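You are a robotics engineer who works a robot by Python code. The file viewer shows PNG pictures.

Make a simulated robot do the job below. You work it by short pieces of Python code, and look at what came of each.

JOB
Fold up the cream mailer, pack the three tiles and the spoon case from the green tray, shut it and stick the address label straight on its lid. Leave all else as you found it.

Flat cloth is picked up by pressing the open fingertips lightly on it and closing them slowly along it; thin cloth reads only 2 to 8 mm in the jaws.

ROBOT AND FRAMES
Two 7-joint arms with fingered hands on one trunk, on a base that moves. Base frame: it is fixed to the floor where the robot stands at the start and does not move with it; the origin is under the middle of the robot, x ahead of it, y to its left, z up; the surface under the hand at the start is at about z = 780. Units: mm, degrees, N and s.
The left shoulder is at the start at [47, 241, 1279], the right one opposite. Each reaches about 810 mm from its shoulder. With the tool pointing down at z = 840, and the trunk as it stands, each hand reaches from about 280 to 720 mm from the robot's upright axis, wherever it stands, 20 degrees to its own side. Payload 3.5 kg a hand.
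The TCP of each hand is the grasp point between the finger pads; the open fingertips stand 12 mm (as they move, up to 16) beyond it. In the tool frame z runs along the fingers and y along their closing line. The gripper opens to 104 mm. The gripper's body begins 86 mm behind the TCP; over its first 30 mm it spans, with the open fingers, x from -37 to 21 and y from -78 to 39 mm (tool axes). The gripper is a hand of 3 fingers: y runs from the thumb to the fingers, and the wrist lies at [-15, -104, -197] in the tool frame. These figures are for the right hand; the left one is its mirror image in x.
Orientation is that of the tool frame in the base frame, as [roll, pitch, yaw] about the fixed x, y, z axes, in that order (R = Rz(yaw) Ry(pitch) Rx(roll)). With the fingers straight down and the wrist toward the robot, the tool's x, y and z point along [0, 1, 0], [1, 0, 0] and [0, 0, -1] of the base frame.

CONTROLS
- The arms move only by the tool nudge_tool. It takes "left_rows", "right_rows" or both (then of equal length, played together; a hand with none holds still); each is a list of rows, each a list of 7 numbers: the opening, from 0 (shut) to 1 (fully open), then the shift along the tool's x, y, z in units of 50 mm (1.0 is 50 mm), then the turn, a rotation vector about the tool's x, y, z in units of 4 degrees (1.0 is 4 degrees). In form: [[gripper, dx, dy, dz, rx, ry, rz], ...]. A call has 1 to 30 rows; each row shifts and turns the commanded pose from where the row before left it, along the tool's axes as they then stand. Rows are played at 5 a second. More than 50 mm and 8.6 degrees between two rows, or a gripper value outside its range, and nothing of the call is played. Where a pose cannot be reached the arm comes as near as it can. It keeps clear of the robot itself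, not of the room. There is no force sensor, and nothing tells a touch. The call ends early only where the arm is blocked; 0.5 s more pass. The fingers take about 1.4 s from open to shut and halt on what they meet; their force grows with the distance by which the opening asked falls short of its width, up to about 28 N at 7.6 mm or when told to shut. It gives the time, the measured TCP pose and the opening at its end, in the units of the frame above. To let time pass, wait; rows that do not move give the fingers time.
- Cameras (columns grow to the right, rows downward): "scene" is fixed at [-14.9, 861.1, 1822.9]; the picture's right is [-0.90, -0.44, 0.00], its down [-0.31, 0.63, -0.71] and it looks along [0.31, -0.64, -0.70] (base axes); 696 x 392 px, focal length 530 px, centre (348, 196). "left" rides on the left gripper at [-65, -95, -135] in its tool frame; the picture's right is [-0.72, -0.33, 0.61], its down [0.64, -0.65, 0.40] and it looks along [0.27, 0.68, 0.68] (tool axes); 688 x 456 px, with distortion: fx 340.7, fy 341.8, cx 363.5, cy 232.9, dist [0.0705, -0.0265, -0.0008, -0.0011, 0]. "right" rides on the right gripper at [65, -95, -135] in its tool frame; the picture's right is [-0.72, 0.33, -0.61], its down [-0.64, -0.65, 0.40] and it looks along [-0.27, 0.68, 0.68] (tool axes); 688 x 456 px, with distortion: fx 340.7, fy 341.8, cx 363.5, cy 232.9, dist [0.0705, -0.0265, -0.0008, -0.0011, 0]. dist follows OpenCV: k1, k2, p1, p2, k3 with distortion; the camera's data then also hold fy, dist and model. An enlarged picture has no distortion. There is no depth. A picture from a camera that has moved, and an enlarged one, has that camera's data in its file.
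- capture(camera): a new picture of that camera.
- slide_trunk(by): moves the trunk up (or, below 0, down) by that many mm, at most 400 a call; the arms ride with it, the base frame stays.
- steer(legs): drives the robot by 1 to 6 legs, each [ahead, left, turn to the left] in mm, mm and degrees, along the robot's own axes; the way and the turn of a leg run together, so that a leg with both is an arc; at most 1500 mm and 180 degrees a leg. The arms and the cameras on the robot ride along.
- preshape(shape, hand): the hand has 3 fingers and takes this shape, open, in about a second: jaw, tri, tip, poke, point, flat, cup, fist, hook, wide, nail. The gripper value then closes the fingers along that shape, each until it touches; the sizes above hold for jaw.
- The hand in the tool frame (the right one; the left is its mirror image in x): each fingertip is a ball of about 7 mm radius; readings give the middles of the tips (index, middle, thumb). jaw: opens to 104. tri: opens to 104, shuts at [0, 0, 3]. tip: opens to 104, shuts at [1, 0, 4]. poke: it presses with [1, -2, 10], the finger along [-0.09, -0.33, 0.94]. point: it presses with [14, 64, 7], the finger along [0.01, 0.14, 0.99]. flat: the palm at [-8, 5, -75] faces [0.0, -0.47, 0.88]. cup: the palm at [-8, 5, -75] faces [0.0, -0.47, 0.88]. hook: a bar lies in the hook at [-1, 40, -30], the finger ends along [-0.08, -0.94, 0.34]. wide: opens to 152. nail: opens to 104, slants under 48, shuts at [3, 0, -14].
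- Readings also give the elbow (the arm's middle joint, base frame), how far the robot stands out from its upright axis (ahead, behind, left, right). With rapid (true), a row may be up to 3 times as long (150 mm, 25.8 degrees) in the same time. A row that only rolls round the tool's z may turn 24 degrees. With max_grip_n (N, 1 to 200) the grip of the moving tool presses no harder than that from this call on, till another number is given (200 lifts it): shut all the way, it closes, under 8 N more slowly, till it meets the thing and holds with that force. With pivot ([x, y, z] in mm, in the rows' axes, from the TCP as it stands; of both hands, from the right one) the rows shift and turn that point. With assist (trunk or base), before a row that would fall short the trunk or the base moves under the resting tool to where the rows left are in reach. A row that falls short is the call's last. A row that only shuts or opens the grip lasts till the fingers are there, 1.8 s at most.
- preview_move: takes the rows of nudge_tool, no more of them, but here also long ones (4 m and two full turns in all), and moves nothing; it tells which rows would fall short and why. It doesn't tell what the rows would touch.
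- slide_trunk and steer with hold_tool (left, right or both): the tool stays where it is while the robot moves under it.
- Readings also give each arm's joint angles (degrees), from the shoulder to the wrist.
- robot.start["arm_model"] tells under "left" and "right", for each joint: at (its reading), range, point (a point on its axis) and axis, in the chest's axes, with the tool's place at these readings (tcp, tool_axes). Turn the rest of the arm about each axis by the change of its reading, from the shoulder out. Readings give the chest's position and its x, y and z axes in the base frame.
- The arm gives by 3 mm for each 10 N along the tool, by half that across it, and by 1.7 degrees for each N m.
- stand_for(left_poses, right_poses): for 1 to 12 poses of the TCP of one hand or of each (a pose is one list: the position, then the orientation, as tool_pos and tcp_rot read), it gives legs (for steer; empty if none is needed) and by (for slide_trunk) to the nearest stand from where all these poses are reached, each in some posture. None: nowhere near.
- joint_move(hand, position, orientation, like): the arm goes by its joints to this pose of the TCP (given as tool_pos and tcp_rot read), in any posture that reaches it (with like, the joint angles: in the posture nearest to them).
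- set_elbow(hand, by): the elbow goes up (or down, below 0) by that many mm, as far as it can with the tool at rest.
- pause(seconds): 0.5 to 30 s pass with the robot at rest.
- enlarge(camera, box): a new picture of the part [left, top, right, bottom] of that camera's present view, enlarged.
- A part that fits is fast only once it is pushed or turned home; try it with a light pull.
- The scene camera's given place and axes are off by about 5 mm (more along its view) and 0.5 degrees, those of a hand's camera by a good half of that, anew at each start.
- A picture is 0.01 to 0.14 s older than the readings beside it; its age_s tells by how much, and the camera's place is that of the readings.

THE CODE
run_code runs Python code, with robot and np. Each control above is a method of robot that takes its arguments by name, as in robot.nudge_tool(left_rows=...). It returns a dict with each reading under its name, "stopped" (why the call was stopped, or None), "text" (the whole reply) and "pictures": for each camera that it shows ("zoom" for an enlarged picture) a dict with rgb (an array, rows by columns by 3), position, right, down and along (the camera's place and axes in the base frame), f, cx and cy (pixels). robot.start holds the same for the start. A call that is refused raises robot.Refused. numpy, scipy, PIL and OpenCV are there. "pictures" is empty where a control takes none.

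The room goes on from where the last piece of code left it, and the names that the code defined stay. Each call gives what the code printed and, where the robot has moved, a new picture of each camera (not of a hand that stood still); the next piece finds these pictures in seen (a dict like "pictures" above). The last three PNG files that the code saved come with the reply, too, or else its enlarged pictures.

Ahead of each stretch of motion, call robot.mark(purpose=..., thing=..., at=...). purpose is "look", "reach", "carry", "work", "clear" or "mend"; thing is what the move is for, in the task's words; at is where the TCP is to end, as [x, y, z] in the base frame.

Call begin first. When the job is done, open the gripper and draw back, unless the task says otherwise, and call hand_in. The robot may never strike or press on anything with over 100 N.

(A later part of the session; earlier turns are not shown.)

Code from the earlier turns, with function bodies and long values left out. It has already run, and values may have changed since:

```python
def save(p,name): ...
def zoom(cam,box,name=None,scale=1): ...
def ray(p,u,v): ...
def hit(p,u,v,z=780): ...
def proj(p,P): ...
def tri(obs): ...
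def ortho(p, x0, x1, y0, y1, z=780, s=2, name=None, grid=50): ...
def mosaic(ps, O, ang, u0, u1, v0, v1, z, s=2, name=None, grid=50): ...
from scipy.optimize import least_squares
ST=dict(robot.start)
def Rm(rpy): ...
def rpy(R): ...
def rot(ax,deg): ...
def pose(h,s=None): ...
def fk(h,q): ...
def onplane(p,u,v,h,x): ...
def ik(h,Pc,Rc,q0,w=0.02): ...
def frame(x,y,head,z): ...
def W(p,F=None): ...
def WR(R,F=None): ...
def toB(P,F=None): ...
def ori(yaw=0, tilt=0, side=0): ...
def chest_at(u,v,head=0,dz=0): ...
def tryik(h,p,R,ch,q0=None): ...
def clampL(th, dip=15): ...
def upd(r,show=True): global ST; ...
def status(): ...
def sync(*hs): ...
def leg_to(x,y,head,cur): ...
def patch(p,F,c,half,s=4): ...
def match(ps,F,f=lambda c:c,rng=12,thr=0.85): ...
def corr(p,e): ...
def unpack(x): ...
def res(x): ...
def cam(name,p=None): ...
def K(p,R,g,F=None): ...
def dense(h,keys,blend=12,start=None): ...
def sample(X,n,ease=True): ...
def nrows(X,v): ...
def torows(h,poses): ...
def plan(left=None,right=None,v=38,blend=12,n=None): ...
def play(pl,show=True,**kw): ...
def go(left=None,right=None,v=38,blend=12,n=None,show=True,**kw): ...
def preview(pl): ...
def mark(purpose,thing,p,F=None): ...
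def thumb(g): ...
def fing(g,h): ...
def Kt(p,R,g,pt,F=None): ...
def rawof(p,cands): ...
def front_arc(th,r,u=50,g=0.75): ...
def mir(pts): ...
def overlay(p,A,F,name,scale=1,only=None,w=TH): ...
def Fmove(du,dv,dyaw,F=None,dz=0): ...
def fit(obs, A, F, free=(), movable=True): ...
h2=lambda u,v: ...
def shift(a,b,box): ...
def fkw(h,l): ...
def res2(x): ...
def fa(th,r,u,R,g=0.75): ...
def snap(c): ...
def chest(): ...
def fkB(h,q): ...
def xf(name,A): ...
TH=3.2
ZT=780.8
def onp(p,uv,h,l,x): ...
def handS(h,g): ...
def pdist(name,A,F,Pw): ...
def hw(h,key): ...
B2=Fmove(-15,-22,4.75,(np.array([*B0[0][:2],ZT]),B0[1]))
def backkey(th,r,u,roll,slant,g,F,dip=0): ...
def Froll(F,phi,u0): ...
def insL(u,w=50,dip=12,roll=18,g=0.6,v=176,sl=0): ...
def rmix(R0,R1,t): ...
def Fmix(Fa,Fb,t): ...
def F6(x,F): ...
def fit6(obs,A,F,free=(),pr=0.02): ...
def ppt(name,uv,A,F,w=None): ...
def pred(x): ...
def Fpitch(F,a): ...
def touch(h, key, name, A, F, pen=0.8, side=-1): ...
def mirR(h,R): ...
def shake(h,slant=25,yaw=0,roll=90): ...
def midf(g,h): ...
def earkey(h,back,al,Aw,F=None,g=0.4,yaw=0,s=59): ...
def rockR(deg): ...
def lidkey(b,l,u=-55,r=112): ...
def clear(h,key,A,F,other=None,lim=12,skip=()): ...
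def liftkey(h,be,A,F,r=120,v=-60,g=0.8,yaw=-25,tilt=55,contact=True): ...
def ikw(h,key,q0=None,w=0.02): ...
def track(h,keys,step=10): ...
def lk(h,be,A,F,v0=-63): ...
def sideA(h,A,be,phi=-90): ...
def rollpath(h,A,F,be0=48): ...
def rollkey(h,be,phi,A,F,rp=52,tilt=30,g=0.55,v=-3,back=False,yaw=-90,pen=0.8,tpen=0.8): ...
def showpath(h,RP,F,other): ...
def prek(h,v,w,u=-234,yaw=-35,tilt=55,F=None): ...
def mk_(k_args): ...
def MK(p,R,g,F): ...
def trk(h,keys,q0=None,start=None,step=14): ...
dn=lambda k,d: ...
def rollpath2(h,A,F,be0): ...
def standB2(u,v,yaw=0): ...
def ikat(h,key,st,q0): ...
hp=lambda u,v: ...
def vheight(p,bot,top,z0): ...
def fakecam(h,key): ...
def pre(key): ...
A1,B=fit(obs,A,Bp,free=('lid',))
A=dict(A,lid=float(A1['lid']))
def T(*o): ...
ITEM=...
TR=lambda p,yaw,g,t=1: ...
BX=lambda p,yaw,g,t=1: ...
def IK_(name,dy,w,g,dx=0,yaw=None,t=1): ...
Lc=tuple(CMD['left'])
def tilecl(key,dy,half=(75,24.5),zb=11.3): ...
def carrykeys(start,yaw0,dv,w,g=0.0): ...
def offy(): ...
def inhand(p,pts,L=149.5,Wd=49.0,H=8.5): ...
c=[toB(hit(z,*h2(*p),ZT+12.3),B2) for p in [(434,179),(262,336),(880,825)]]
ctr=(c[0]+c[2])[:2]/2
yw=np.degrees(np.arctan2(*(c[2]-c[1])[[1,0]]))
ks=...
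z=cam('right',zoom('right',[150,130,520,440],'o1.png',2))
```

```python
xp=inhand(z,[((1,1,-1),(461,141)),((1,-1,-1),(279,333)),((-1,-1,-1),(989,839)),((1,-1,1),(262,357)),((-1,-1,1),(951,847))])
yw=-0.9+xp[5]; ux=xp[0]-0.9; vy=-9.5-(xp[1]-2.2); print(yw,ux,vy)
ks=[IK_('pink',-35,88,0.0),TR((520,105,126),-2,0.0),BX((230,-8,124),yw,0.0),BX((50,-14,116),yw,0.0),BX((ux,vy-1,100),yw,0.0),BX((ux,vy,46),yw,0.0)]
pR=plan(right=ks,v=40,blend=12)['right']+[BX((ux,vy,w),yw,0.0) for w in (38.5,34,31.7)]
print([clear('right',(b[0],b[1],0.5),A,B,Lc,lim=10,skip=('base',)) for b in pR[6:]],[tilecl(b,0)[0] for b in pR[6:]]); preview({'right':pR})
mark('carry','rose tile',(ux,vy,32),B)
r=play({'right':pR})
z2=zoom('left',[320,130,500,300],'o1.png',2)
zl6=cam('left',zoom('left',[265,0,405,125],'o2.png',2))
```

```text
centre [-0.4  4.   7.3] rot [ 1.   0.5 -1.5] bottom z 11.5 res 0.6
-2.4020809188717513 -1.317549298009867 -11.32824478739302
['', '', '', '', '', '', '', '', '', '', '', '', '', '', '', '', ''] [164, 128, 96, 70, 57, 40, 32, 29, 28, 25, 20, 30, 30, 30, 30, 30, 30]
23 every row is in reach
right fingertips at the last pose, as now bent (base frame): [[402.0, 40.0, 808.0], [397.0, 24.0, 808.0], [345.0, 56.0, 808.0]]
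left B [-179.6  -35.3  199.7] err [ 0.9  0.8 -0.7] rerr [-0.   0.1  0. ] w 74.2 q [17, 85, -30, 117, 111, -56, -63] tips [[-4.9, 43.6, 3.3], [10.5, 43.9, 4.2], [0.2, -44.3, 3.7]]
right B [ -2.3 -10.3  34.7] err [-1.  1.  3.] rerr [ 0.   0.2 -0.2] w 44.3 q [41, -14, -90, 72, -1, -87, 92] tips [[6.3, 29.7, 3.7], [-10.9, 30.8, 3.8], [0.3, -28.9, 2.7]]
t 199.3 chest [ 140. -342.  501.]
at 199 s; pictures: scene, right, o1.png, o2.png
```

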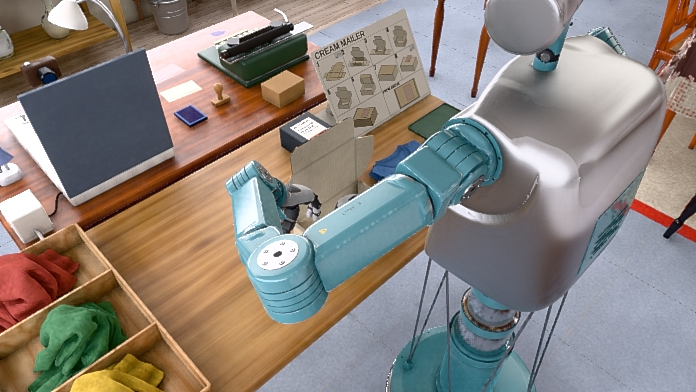

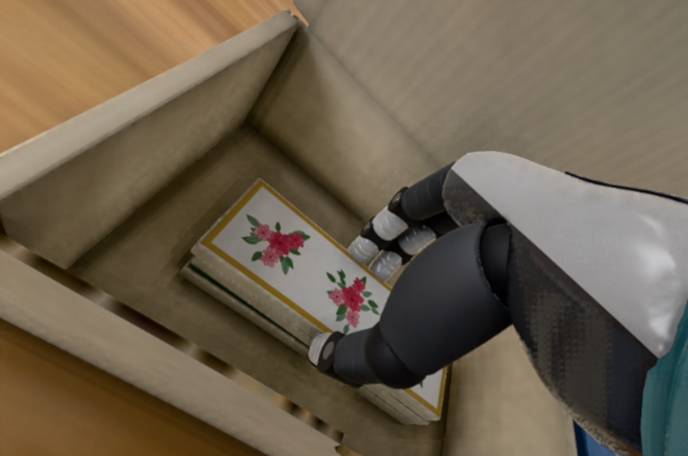

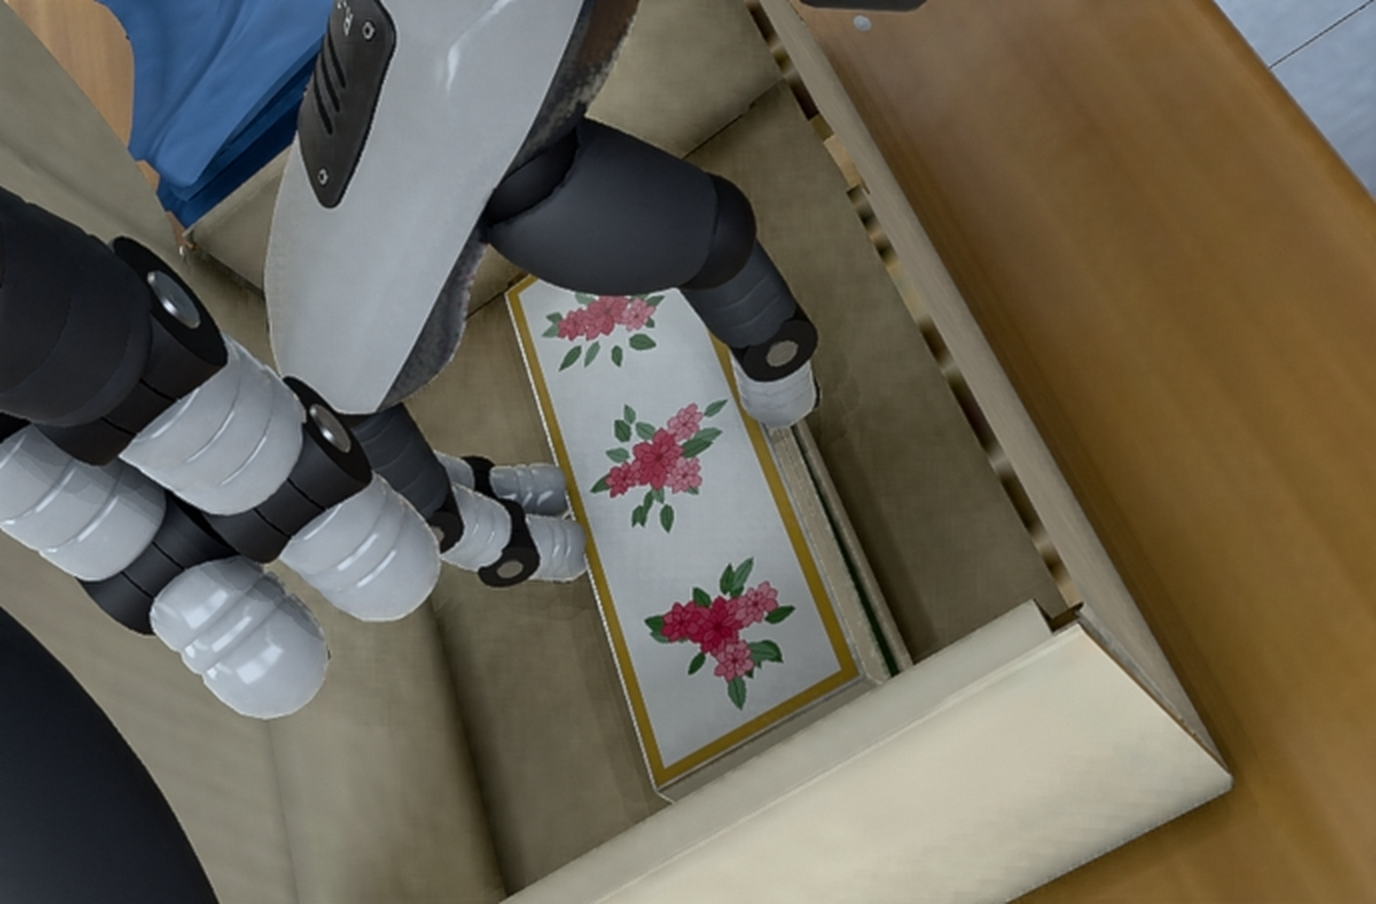

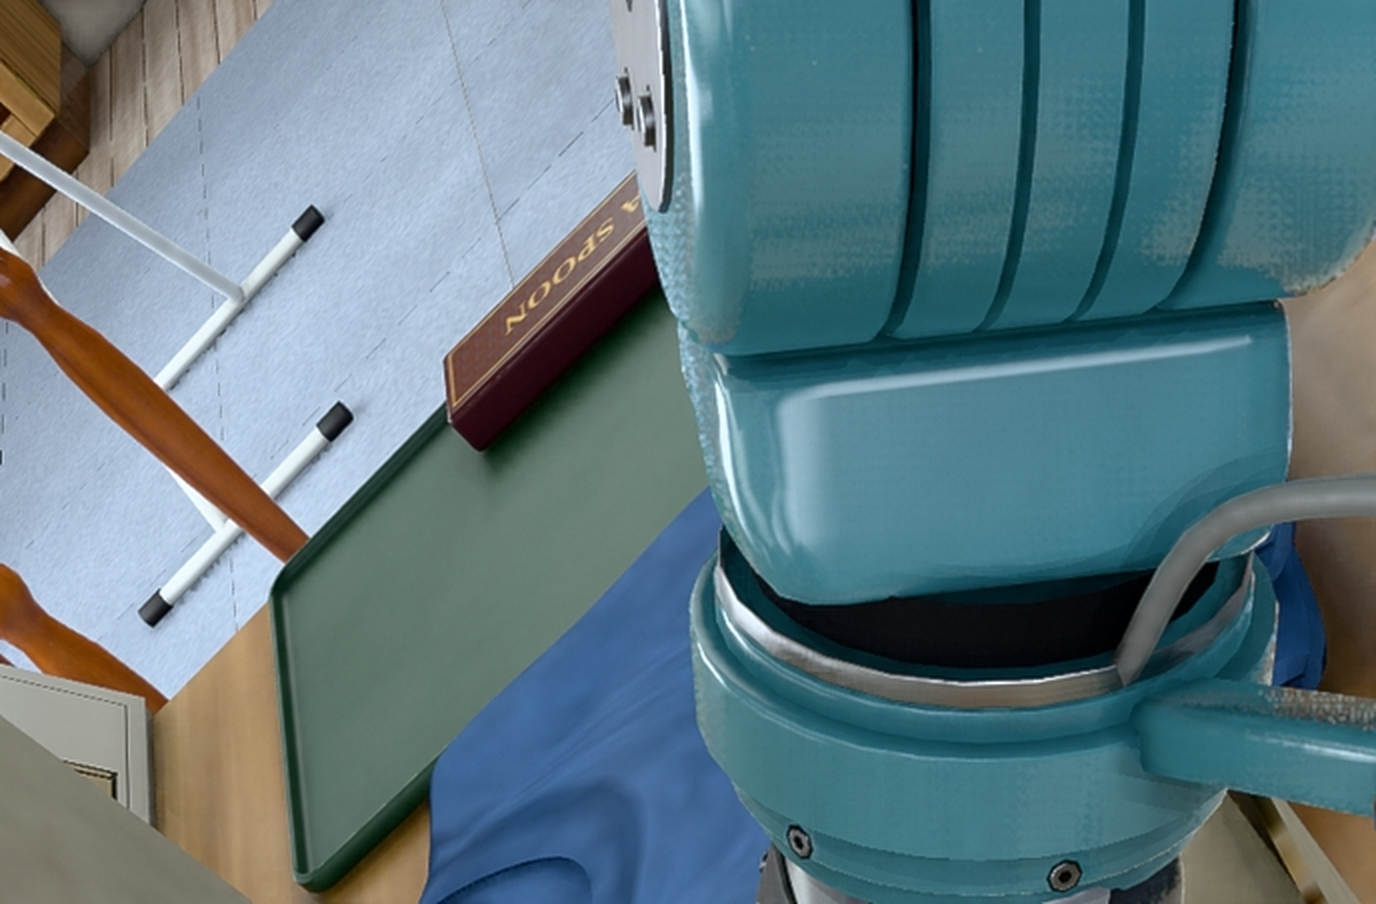

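```python
ITEM['case']=(np.array([744.0,93.0]),-92.3)
rel=[BX((ux,vy,33.8),yw,0.0),BX((ux,vy,33.8),yw,0.6),BX((ux,vy,38),yw,0.6)]
ks=[BX((0,-11,75),-2,0.6),BX((10,-12,108),-2,0.6),BX((150,-8,120),-14,0.58),TR((520,90,125),-55,0.56),IK_('case',-20,90,0.54,yaw=-88),IK_('case',-1,34,0.54)]
X=dense('right',ks,12,start=rel[-1]); pR=rel+sample(X,nrows(X,42)); preview({'right':pR})
print([clear('right',b,A,B,Lc,lim=10,skip=('base',)) for b in pR[:14]])
mark('reach','spoon case',toB(ks[-1][0],B2),B2)
r=play({'right':pR})
z=cam('right',zoom('right',[150,130,520,440],'o1.png',2)); print(toB(pose('right')[0],B2).round(1))
z2=zoom('left',[320,130,500,300],'o2.png',2)
```

```text
23 every row is in reach
right fingertips at the last pose, as now bent (base frame): [[198.0, -590.0, 811.0], [182.0, -584.0, 811.0], [214.0, -533.0, 811.0]]
['', '', '', '', '', '', '', '', '', '', '', '', '', '']
left B [-179.8  -35.   199.6] err [ 0.7  1.2 -0.8] rerr [-0.   0.1  0. ] w 74.2 q [17, 85, -30, 117, 111, -56, -63] tips [[-4.9, 43.6, 3.3], [10.5, 43.9, 4.2], [0.2, -44.3, 3.7]]
right B [624.5  24.5  33.7] err [-0.4 -0.3 -0.3] rerr [-0.2  0.1  0.1] w 56.5 q [33, 56, -57, 90, 27, -91, 127] tips [[6.1, 34.9, 4.7], [-10.7, 35.2, 3.7], [-0.4, -36.0, 3.2]]
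t 205.0 chest [ 140. -342.  501.]
[742.6  92.7  33.7]
at 205 s; pictures: scene, right, o1.png, o2.png
```

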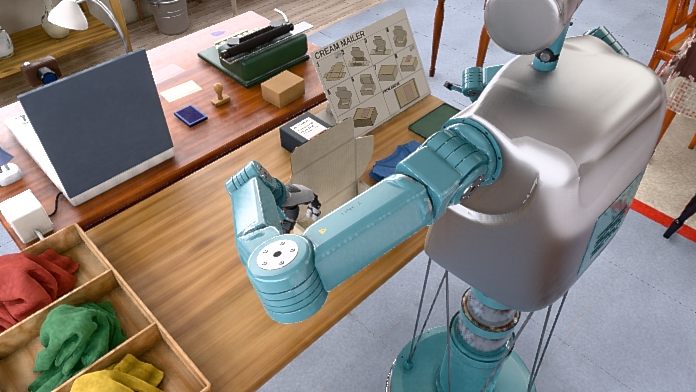

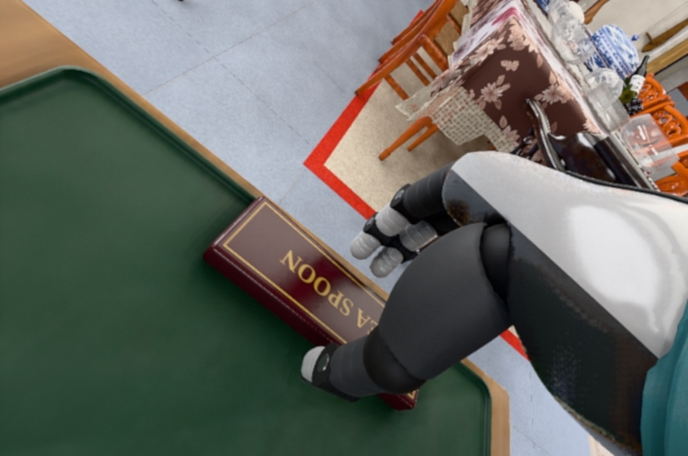

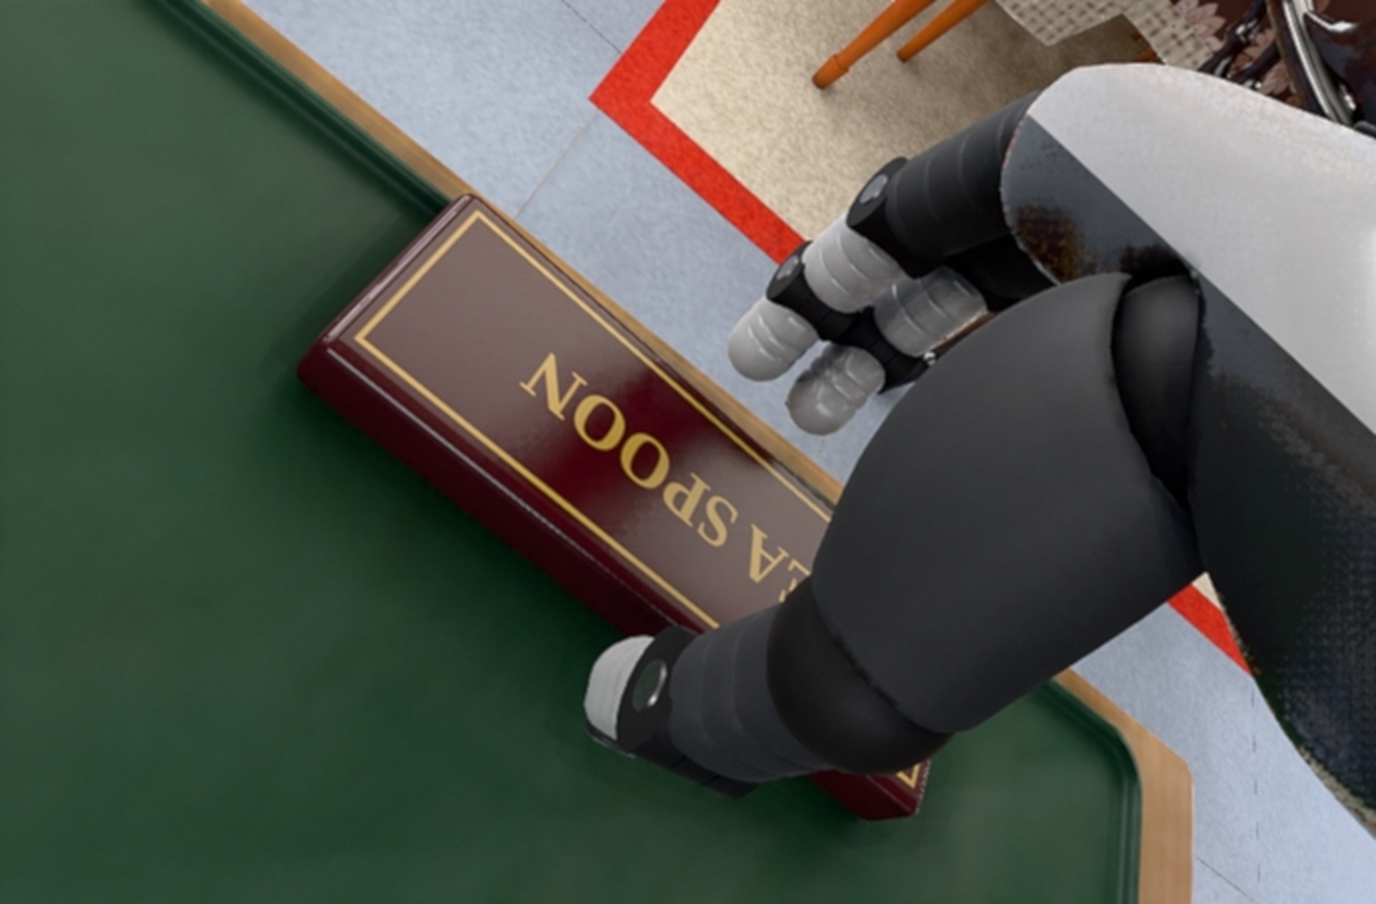

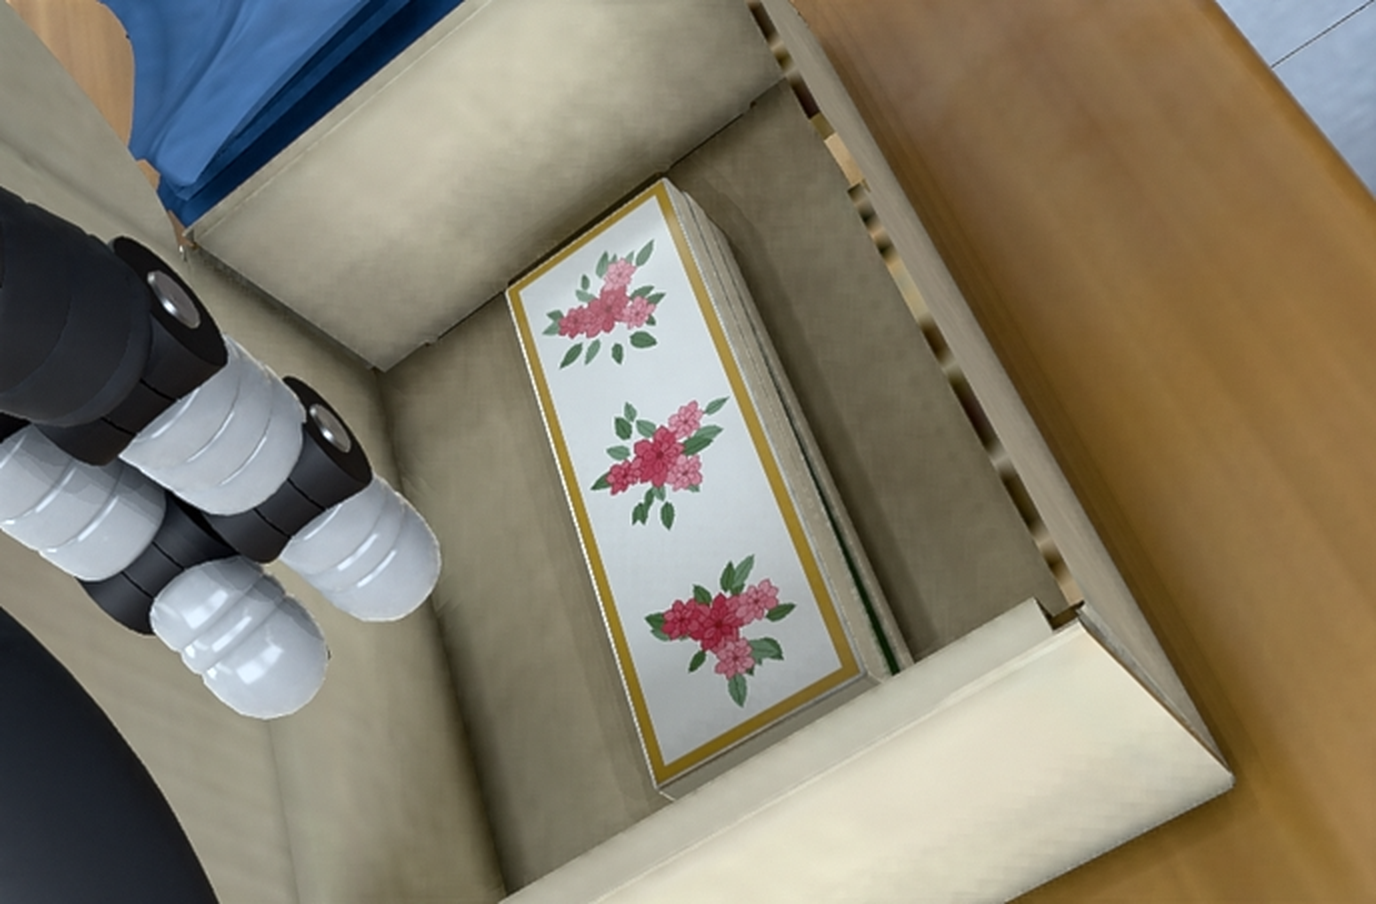

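```python
c=[toB(hit(z,*h2(*p),ZT+18.3),B2) for p in [(468,194),(322,344),(921,800),(836,507)]]; print(np.round(c,1))
print('bottom',[toB(hit(z,*h2(*p),ZT+4),B2).round(1) for p in [(297,377),(868,820),(600,618)]])
print('rim',[toB(hit(z,*h2(*p),ZT+8.6),B2).round(1) for p in [(300,93),(305,87),(1080,708),(1086,703)]])
zb=cam('left',z2); print('stack top',[toB(hit(zb,*h2(*p),ZT+31.5),B).round(1) for p in [(506,291),(665,177),(658,789),(864,675)]])
```

```text
[[775.  160.   18.3]
 [732.6 162.4  18.3]
 [726.7  24.1  18.3]
 [770.4  62.2  18.3]]
bottom [array([733. , 162.2,   4. ]), array([724.1,  23.9,   4. ]), array([727.7,  94.7,   4. ])]
rim [array([777. , 194.2,   8.6]), array([778.9, 194.4,   8.6]), array([775.8, -29.8,   8.6]), array([778.2, -31.8,   8.6])]
stack top [array([73.7, 12.4, 31.5]), array([ 72.6, -36.7,  31.5]), array([-74.9,  16.3,  31.5]), array([-76.2, -32.1,  31.5])]
at 205 s; pictures: none, as the robot has not moved
```

```python
ks=[IK_('case',dy,w,g) for dy,w,g in [(-1,25,.54),(-1.4,19.8,.54),(-5.6,19.4,.54),(-9.6,18.3,.54),(-14,16.8,.54),(-18,16.4,.54),(-21.5,16.4,.53),(-17,16.4,.45)]]
mark('reach','spoon case',toB(ks[-1][0],B2),B2)
play({'right':ks},False); print(toB(pose('right')[0],B2).round(1),ST['right_fingertips'])
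r=play({'right':[IK_('case',-17,16.4,0.0)]*3},max_grip_n=12)
z=cam('right',zoom('right',[150,130,520,440],'o1.png',2)); print(offy())
```

```text
[726.   94.2  15. ] [[5.2, 31.4, 4.6], [-11.3, 30.3, 4.3], [-0.6, -31.5, 3.2]]
left B [-179.9  -34.9  199.5] err [ 0.6  1.3 -0.9] rerr [-0.   0.1  0. ] w 74.2 q [17, 85, -30, 117, 111, -56, -63] tips [[-4.9, 43.6, 3.3], [10.5, 43.9, 4.2], [0.2, -44.3, 3.7]]
right B [608.1  26.   14.8] err [-0.9  0.5 -1.6] rerr [-0.1  0.1  0.1] w 38.6 q [32, 53, -58, 87, 25, -91, 128] tips [[5.6, 26.1, 3.8], [-11.5, 26.8, 4.0], [-0.5, -28.6, 2.7]]
t 208.4 chest [ 140. -342.  501.]
-0.8249999999999993
at 208 s; pictures: scene, right, o1.png
```

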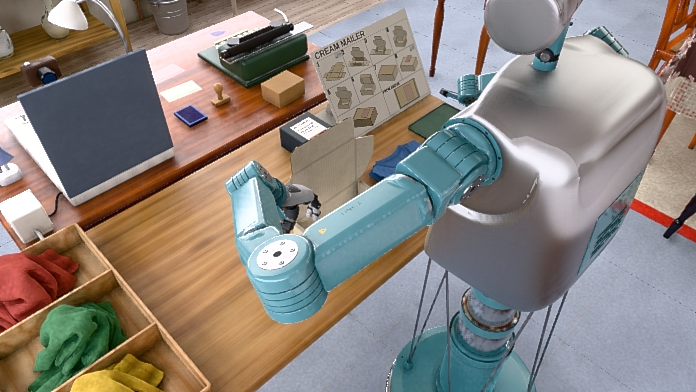

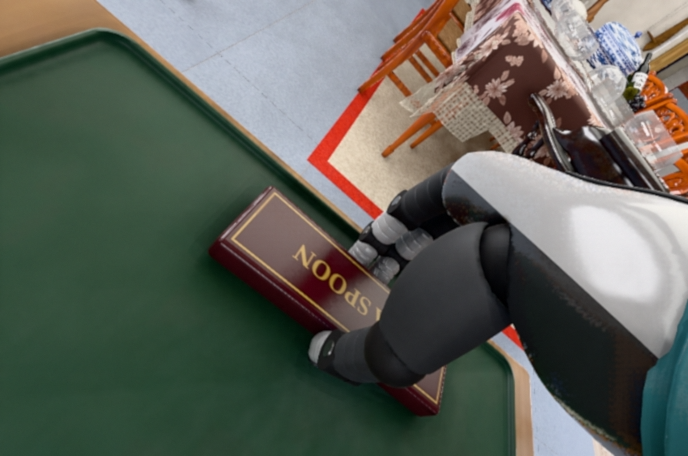

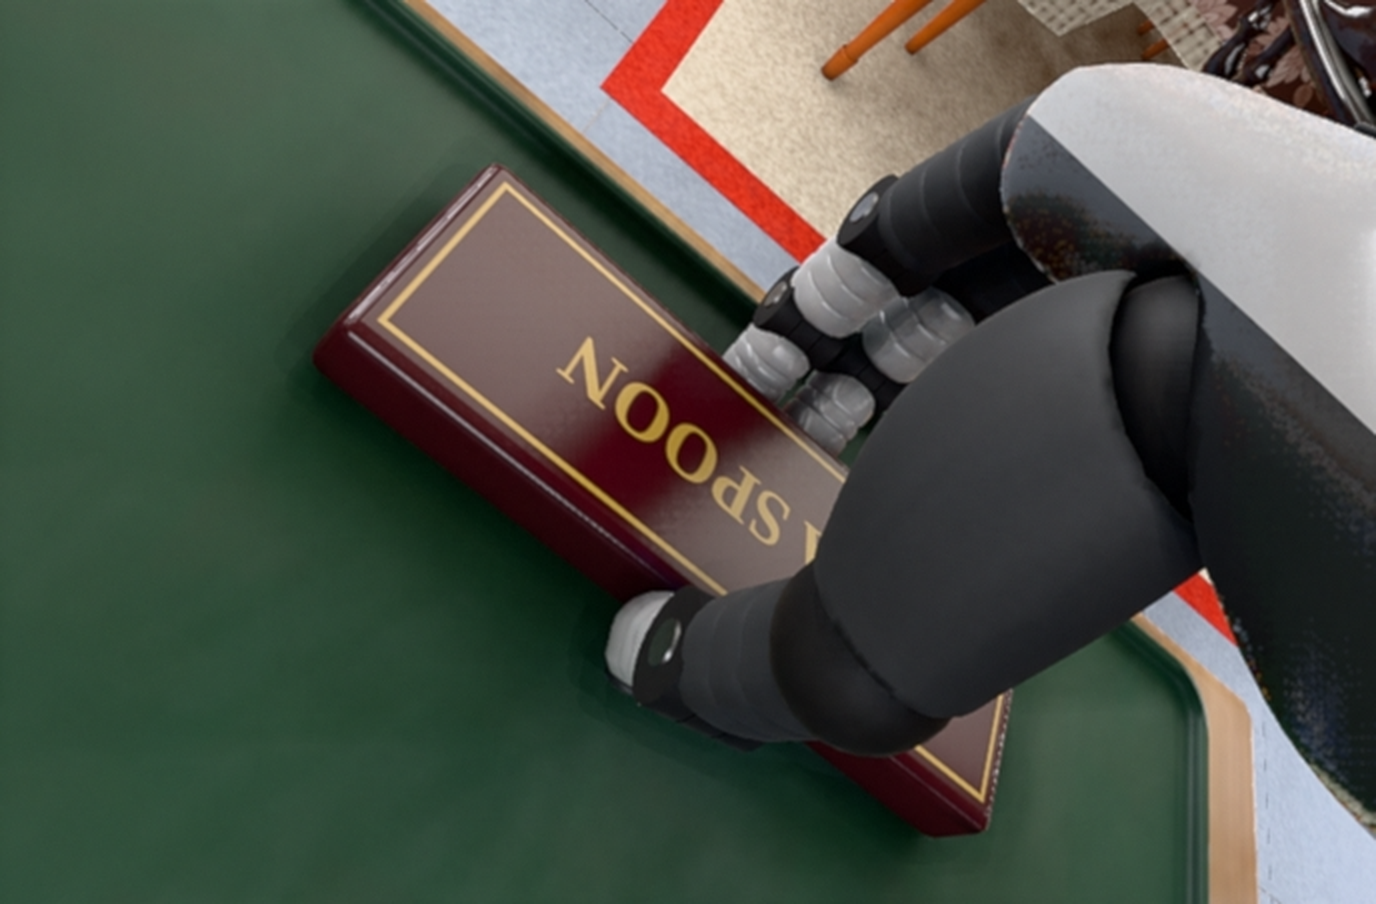

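```python
mark('carry','spoon case',(-1,-9,43),B)
p0=[IK_('case',-17,w,0.0) for w in (18,24)]
ks=[IK_('case',-22,60,0.0),IK_('case',-45,98,0.0,yaw=-86),TR((530,85,128),-46,0.0),BX((200,-12,124),-13,0.0),BX((50,-14,116),-2.4,0.0),BX((-1,-10,102),-2.4,0.0),BX((-1,-9,57),-2.4,0.0)]
X=dense('right',ks,12,start=p0[-1]); pR=p0+sample(X,nrows(X,40))+[BX((-1,-9,w),-2.4,0.0) for w in (49.5,45,42.8)]
print([clear('right',(b[0],b[1],0.5),A,B,Lc,lim=10,skip=('base',)) for b in pR[10:]],[tilecl(b,0)[0] for b in pR[8:]]); preview({'right':pR})
r=play({'right':pR})
z2=zoom('left',[320,130,500,300],'o1.png',2)
```

```text
['', '', '', '', '', '', '', '', '', '', '', '', '', '', '', ''] [222, 183, 144, 111, 86, 53, 41, 32, 30, 28, 26, 20, 30, 30, 30, 30, 30, 30]
26 every row is in reach
right fingertips at the last pose, as now bent (base frame): [[401.0, 40.0, 819.0], [396.0, 24.0, 819.0], [348.0, 54.0, 820.0]]
left B [-179.8  -35.1  199.6] err [ 0.7  1.1 -0.8] rerr [-0.   0.1  0. ] w 74.2 q [17, 85, -30, 118, 111, -56, -63] tips [[-4.9, 43.6, 3.3], [10.5, 43.9, 4.2], [0.2, -44.3, 3.7]]
right B [-0.9 -9.6 44.9] err [ 0.1 -0.6  2.1] rerr [ 0.   0.2 -0.1] w 38.8 q [46, -13, -93, 74, 4, -88, 95] tips [[5.6, 26.1, 3.8], [-11.5, 26.8, 4.0], [-0.8, -28.3, 2.6]]
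t 213.8 chest [ 140. -341.  501.]
at 214 s; pictures: scene, right, o1.png
```

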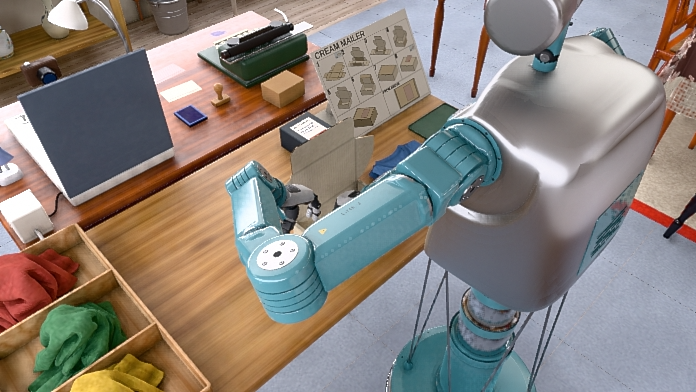

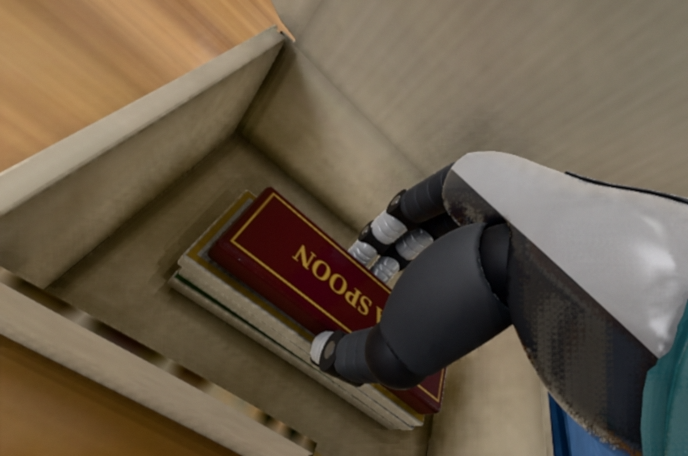

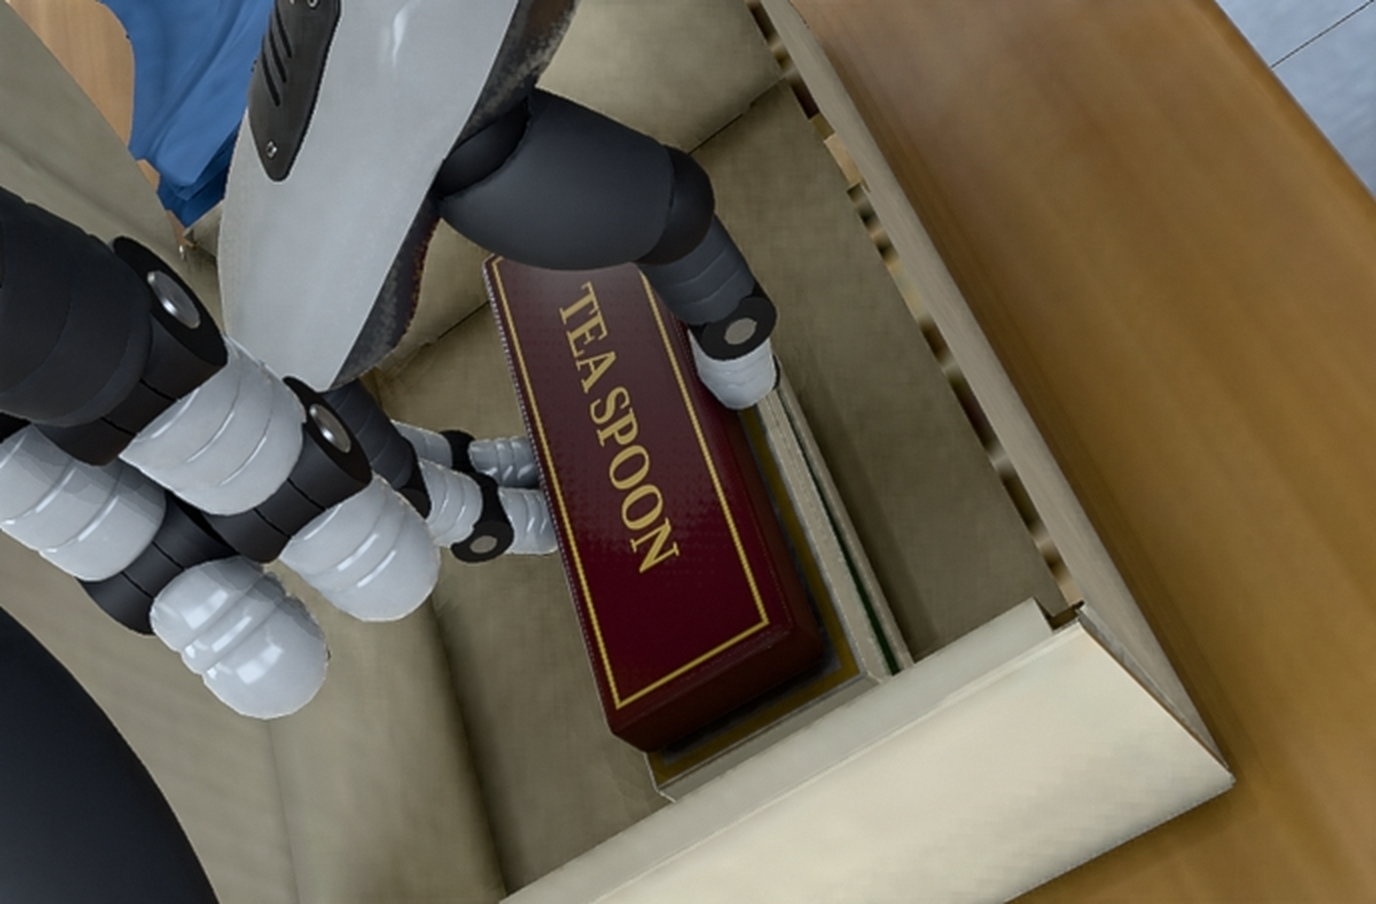

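```python
cr=snap('right'); cl=snap('left'); overlay(cl,A,B,'o1.png',2)
LIDP=['lid','tuck','flapL','flapR']; BOXP=['front','back','sideL','sideR','spineL','spineR','inL','inR']
def loc(name,A_,P,F=None):
    R,t=xf(name,A_); return (toB(P,F or B)-t)@R
def solve(h,x0,res,wreg=(0.02,)*3+(0.05,0.05,0.05,5),xn=None):
    xn=x0 if xn is None else xn
    mk=lambda x:K(x[:3],mirR(h,ori(*x[3:6])),float(np.clip(x[6],0,1)),B)
    s=least_squares(lambda x:np.concatenate([res(mk(x),x),np.array(wreg)*(x-xn)]),x0,x_scale=[1,1,1,1,1,1,0.02],diff_step=None,max_nfev=80)
    return s.x,mk(s.x)
def flapres(al,A0,hT=102,rT=50,back=True):
    A_=dict(A0,flapL=al,flapR=al)
    def res(k,x):
        N,P,r=hw('left',k); out=[]
        t=loc('flapL',A_,P[N=='ttip'])[0]
        out+=[0.5*(-t[0]-104.6-rT),0.25*(t[1]-151-hT)]
        th=(N=='ttip')|(N=='thumb'); fg=(N=='ftip')|(N=='fing')
        D={n:pdist(n,A_,B,P)-r for n in LIDP[:3]}
        out.append(2*(-t[2]-7.5+0.5))                       # thumb tip on the flap's outer face
        out+=list(2*np.minimum(0,D['flapL'][N=='thumb']-0.5))
        f=loc('lid',A_,P[fg]); gap=f[:,2]-TH-r[fg]
        out.append(2*(gap.min()+0.3) if back else 2*min(0,gap.min()-1))
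        out+=list(2*np.minimum(0,D['flapL'][fg]-3))
        oth=~fg&~th
        for n in D: out+=list(2*np.minimum(0,D[n][oth]-5))
        for n in ('lid','tuck'): out+=list(2*np.minimum(0,D[n][th]-5))
        out+=list(np.maximum(0,toB(P,B)[:,0]+r+10))
        return np.array(out)
    return res,A_
A0=dict(A); FK=[]; x=np.array([-125,75,182,-112,8,0,0.5])
for al in (0,12,25,40,55,70,85,98):
    xn=x.copy(); xn[3]=np.interp(al,[0,98],[-110,-72]); xn[4]=5; xn[5]=0; xn[6]=np.interp(al,[0,98],[0.6,0.4])
    res,A_=flapres(al,A0); x,k=solve('left',x,res,xn=xn,wreg=(0.005,)*3+(0.1,0.1,0.1,8)); FK.append((al,x.copy()))
    print(al,x.round(2),'th',toB(k[0]+k[1]@thumb(k[2]),B).round(),'f',toB(k[0]+k[1]@fing(k[2],'left'),B).round(),clear('left',k,A_,B,lim=6))
```

```text
0 [-125.19   72.73  192.35 -119.78   17.33    7.66    0.56] th [-155.   90.  179.] f [-93.  58. 200.] thumb-flapL:0 ttip-flapL:0 palm-tuck:5
12 [-124.35   69.56  192.1  -106.91   17.14    6.16    0.53] th [-156.   79.  179.] f [-91.  62. 199.] thumb-flapL:0 ttip-flapL:0 fing-tuck:3 ftip-lid:3 fing-lid:4 palm-tuck:5
25 [-123.25   63.19  192.29  -98.61   17.6     2.27    0.5 ] th [-154.   68.  180.] f [-91.  61. 199.] ttip-flapL:0 fing-tuck:2 thumb-flapL:2 ftip-lid:4 fing-lid:5 palm-tuck:5
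40 [-119.92   55.95  192.56  -89.68   18.44   -2.34    0.46] th [-149.   56.  180.] f [-89.  58. 199.] ttip-flapL:0 fing-tuck:1 thumb-flapL:3 fing-lid:4 palm-tuck:5
55 [-114.5    49.77  192.7   -80.81   19.45   -6.76    0.42] th [-141.   45.  181.] f [-87.  56. 199.] fing-tuck:0 ttip-flapL:0 fing-lid:3 thumb-flapL:4 palm-tuck:5
70 [-101.91   47.65  190.58  -69.22   13.16    5.41    0.46] th [-130.   37.  181.] f [-74.  61. 194.] fing-lid:0 fing-tuck:0 ttip-flapL:0 thumb-flapL:2 ftip-lid:4 palm-tuck:5
85 [-89.96  44.   186.87 -66.25   6.64   5.76   0.45] th [-118.   32.  181.] f [-63.  59. 187.] fing-lid:0 fing-tuck:0 ttip-flapL:0 thumb-flapL:2 palm-tuck:5
98 [-80.54  42.3  186.82 -64.48   6.6    4.73   0.42] th [-107.   30.  181.] f [-56.  57. 187.] ttip-flapL:-1 fing-lid:0 fing-tuck:0 thumb-flapL:3 palm-tuck:5
at 214 s; pictures: o1.png
```

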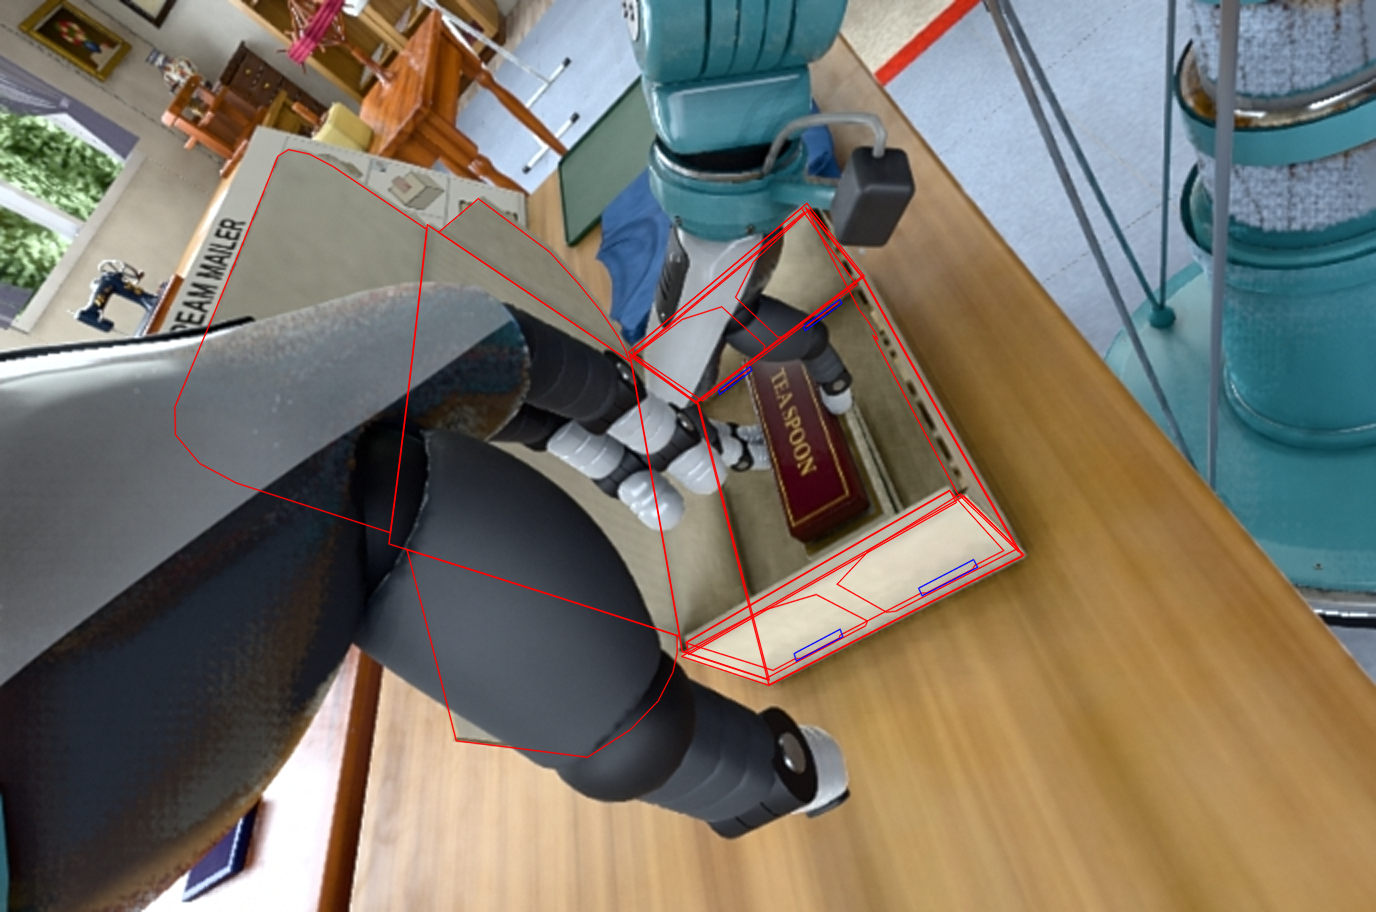

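```python
def flapres(al,A0,hT=108,rT=49,back=True):
    A_=dict(A0,flapL=al,flapR=al)
    def res(k,x):
        N,P,r=hw('left',k); out=[]
        t=loc('flapL',A_,P[N=='ttip'])[0]
        out+=[0.5*(-t[0]-104.6-rT),0.5*(t[1]-151-hT)]
        th=(N=='ttip')|(N=='thumb'); fg=(N=='ftip')|(N=='fing')
        D={n:pdist(n,A_,B,P)-r for n in LIDP[:3]}
        out.append(2*(-t[2]-7.5+0.5))
        out+=list(1*np.minimum(0,D['flapL'][N=='thumb']-0.0))
        f=loc('lid',A_,P[N=='ftip']); gap=f[:,2]-TH-7
        out.append(2*(gap.min()+0.3) if back else 2*min(0,gap.min()-1))
        for n in ('lid','tuck'): out+=list(2*np.minimum(0,D[n][N=='fing']-(1 if back else 2)))
        out+=list(2*np.minimum(0,D['flapL'][fg]-3))
        oth=~fg&~th
        for n in D: out+=list(2*np.minimum(0,D[n][oth]-5))
        for n in ('lid','tuck'): out+=list(2*np.minimum(0,D[n][th]-5))
        out+=list(np.maximum(0,toB(P,B)[:,0]+r+10))
        return np.array(out)
    return res,A_
FK=[]; x=np.array([-125,75,195,-112,12,8,0.56])
for al in (0,12,25,40,55,70,85,98):
    xn=x.copy(); xn[3]=np.interp(al,[0,98],[-112,-72]); xn[4]=8; xn[5]=8; xn[6]=0.56
    res,A_=flapres(al,A0,back=al<80); x,k=solve('left',x,res,xn=xn,wreg=(0.005,)*3+(0.06,0.08,0.06,500)); x[6]=0.56; FK.append((al,x.copy()))
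    print(al,x.round(1),'th',toB(k[0]+k[1]@thumb(k[2]),B).round(),'f',toB(k[0]+k[1]@fing(k[2],'left'),B).round(),clear('left',k,A_,B,lim=6))
def XK(h,x,F=None): return K((x[0] if h=='left' else -x[0],x[1],x[2]),mirR(h,ori(*x[3:6])),float(x[6]),F or B)
for h in ('left','right'):
    q=np.array(ST[h+'_joint angles'])
    for al,x in FK[::2]:
        q,e,a=ikw(h,XK(h,x),q); print(h,al,q.round(),round(e,1))
```

```text
0 [-122.1   76.8  197.9 -112.5   17.2    9.     0.6] th [-154.   90.  185.] f [-88.  66. 205.] thumb-flapL:-1 ftip-lid:0 ttip-flapL:0 fing-tuck:1 fing-lid:2 palm-tuck:5
12 [-121.2   71.3  198.3 -103.8   17.2    7.9    0.6] th [-154.   80.  185.] f [-86.  66. 206.] ftip-lid:0 thumb-flapL:0 ttip-flapL:0 fing-lid:1 fing-tuck:2 palm-tuck:5
25 [-118.2   65.3  197.4  -94.8   15.2   10.7    0.6] th [-153.   69.  185.] f [-82.  65. 204.] ftip-lid:0 thumb-flapL:0 ttip-flapL:0 fing-lid:1 fing-tuck:3 palm-tuck:5
40 [-113.    59.1  197.4  -85.1   14.8   15.5    0.6] th [-148.   57.  186.] f [-78.  66. 204.] ftip-lid:0 thumb-flapL:0 ttip-flapL:0 fing-lid:1 fing-tuck:2
55 [-106.5   54.1  199.2  -75.9   17.2   21.     0.6] th [-140.   47.  186.] f [-73.  66. 207.] ftip-lid:0 thumb-flapL:0 ttip-flapL:0 fing-lid:1 fing-tuck:1
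70 [-97.7  50.5 199.9 -68.1  18.1  27.4   0.6] th [-130.   39.  186.] f [-67.  67. 209.] ftip-lid:0 thumb-flapL:0 ttip-flapL:0 fing-lid:1 fing-tuck:1
85 [-82.9  40.5 194.  -77.2   8.    8.    0.6] th [-118.   33.  186.] f [-48.  51. 196.] ttip-flapL:0 thumb-flapL:2
98 [-72.6  41.9 194.1 -72.    8.    8.    0.6] th [-107.   31.  187.] f [-39.  56. 196.] ttip-flapL:0 thumb-flapL:3
left 0 [ 47.  48. -39.  75. 113. -93. -99.] 0.0
left 25 [ 34.  59. -34.  95. 112. -70. -84.] 0.0
left 55 [ 16.  74. -32. 118. 101. -29. -66.] 0.0
left 85 [ 32.  65. -39. 116.  92. -52. -48.] 0.0
right 0 [ 47.  12. -39.  80.  84. -82. -73.] 0.1
right 25 [ 37.  14. -37. 100.  66. -73. -51.] 0.0
right 55 [ 20.   9. -37. 118.  30. -67. -34.] 0.0
right 85 [ 29.   3. -38. 108.  37. -82. -29.] 0.0
at 214 s; pictures: none, as the robot has not moved
```

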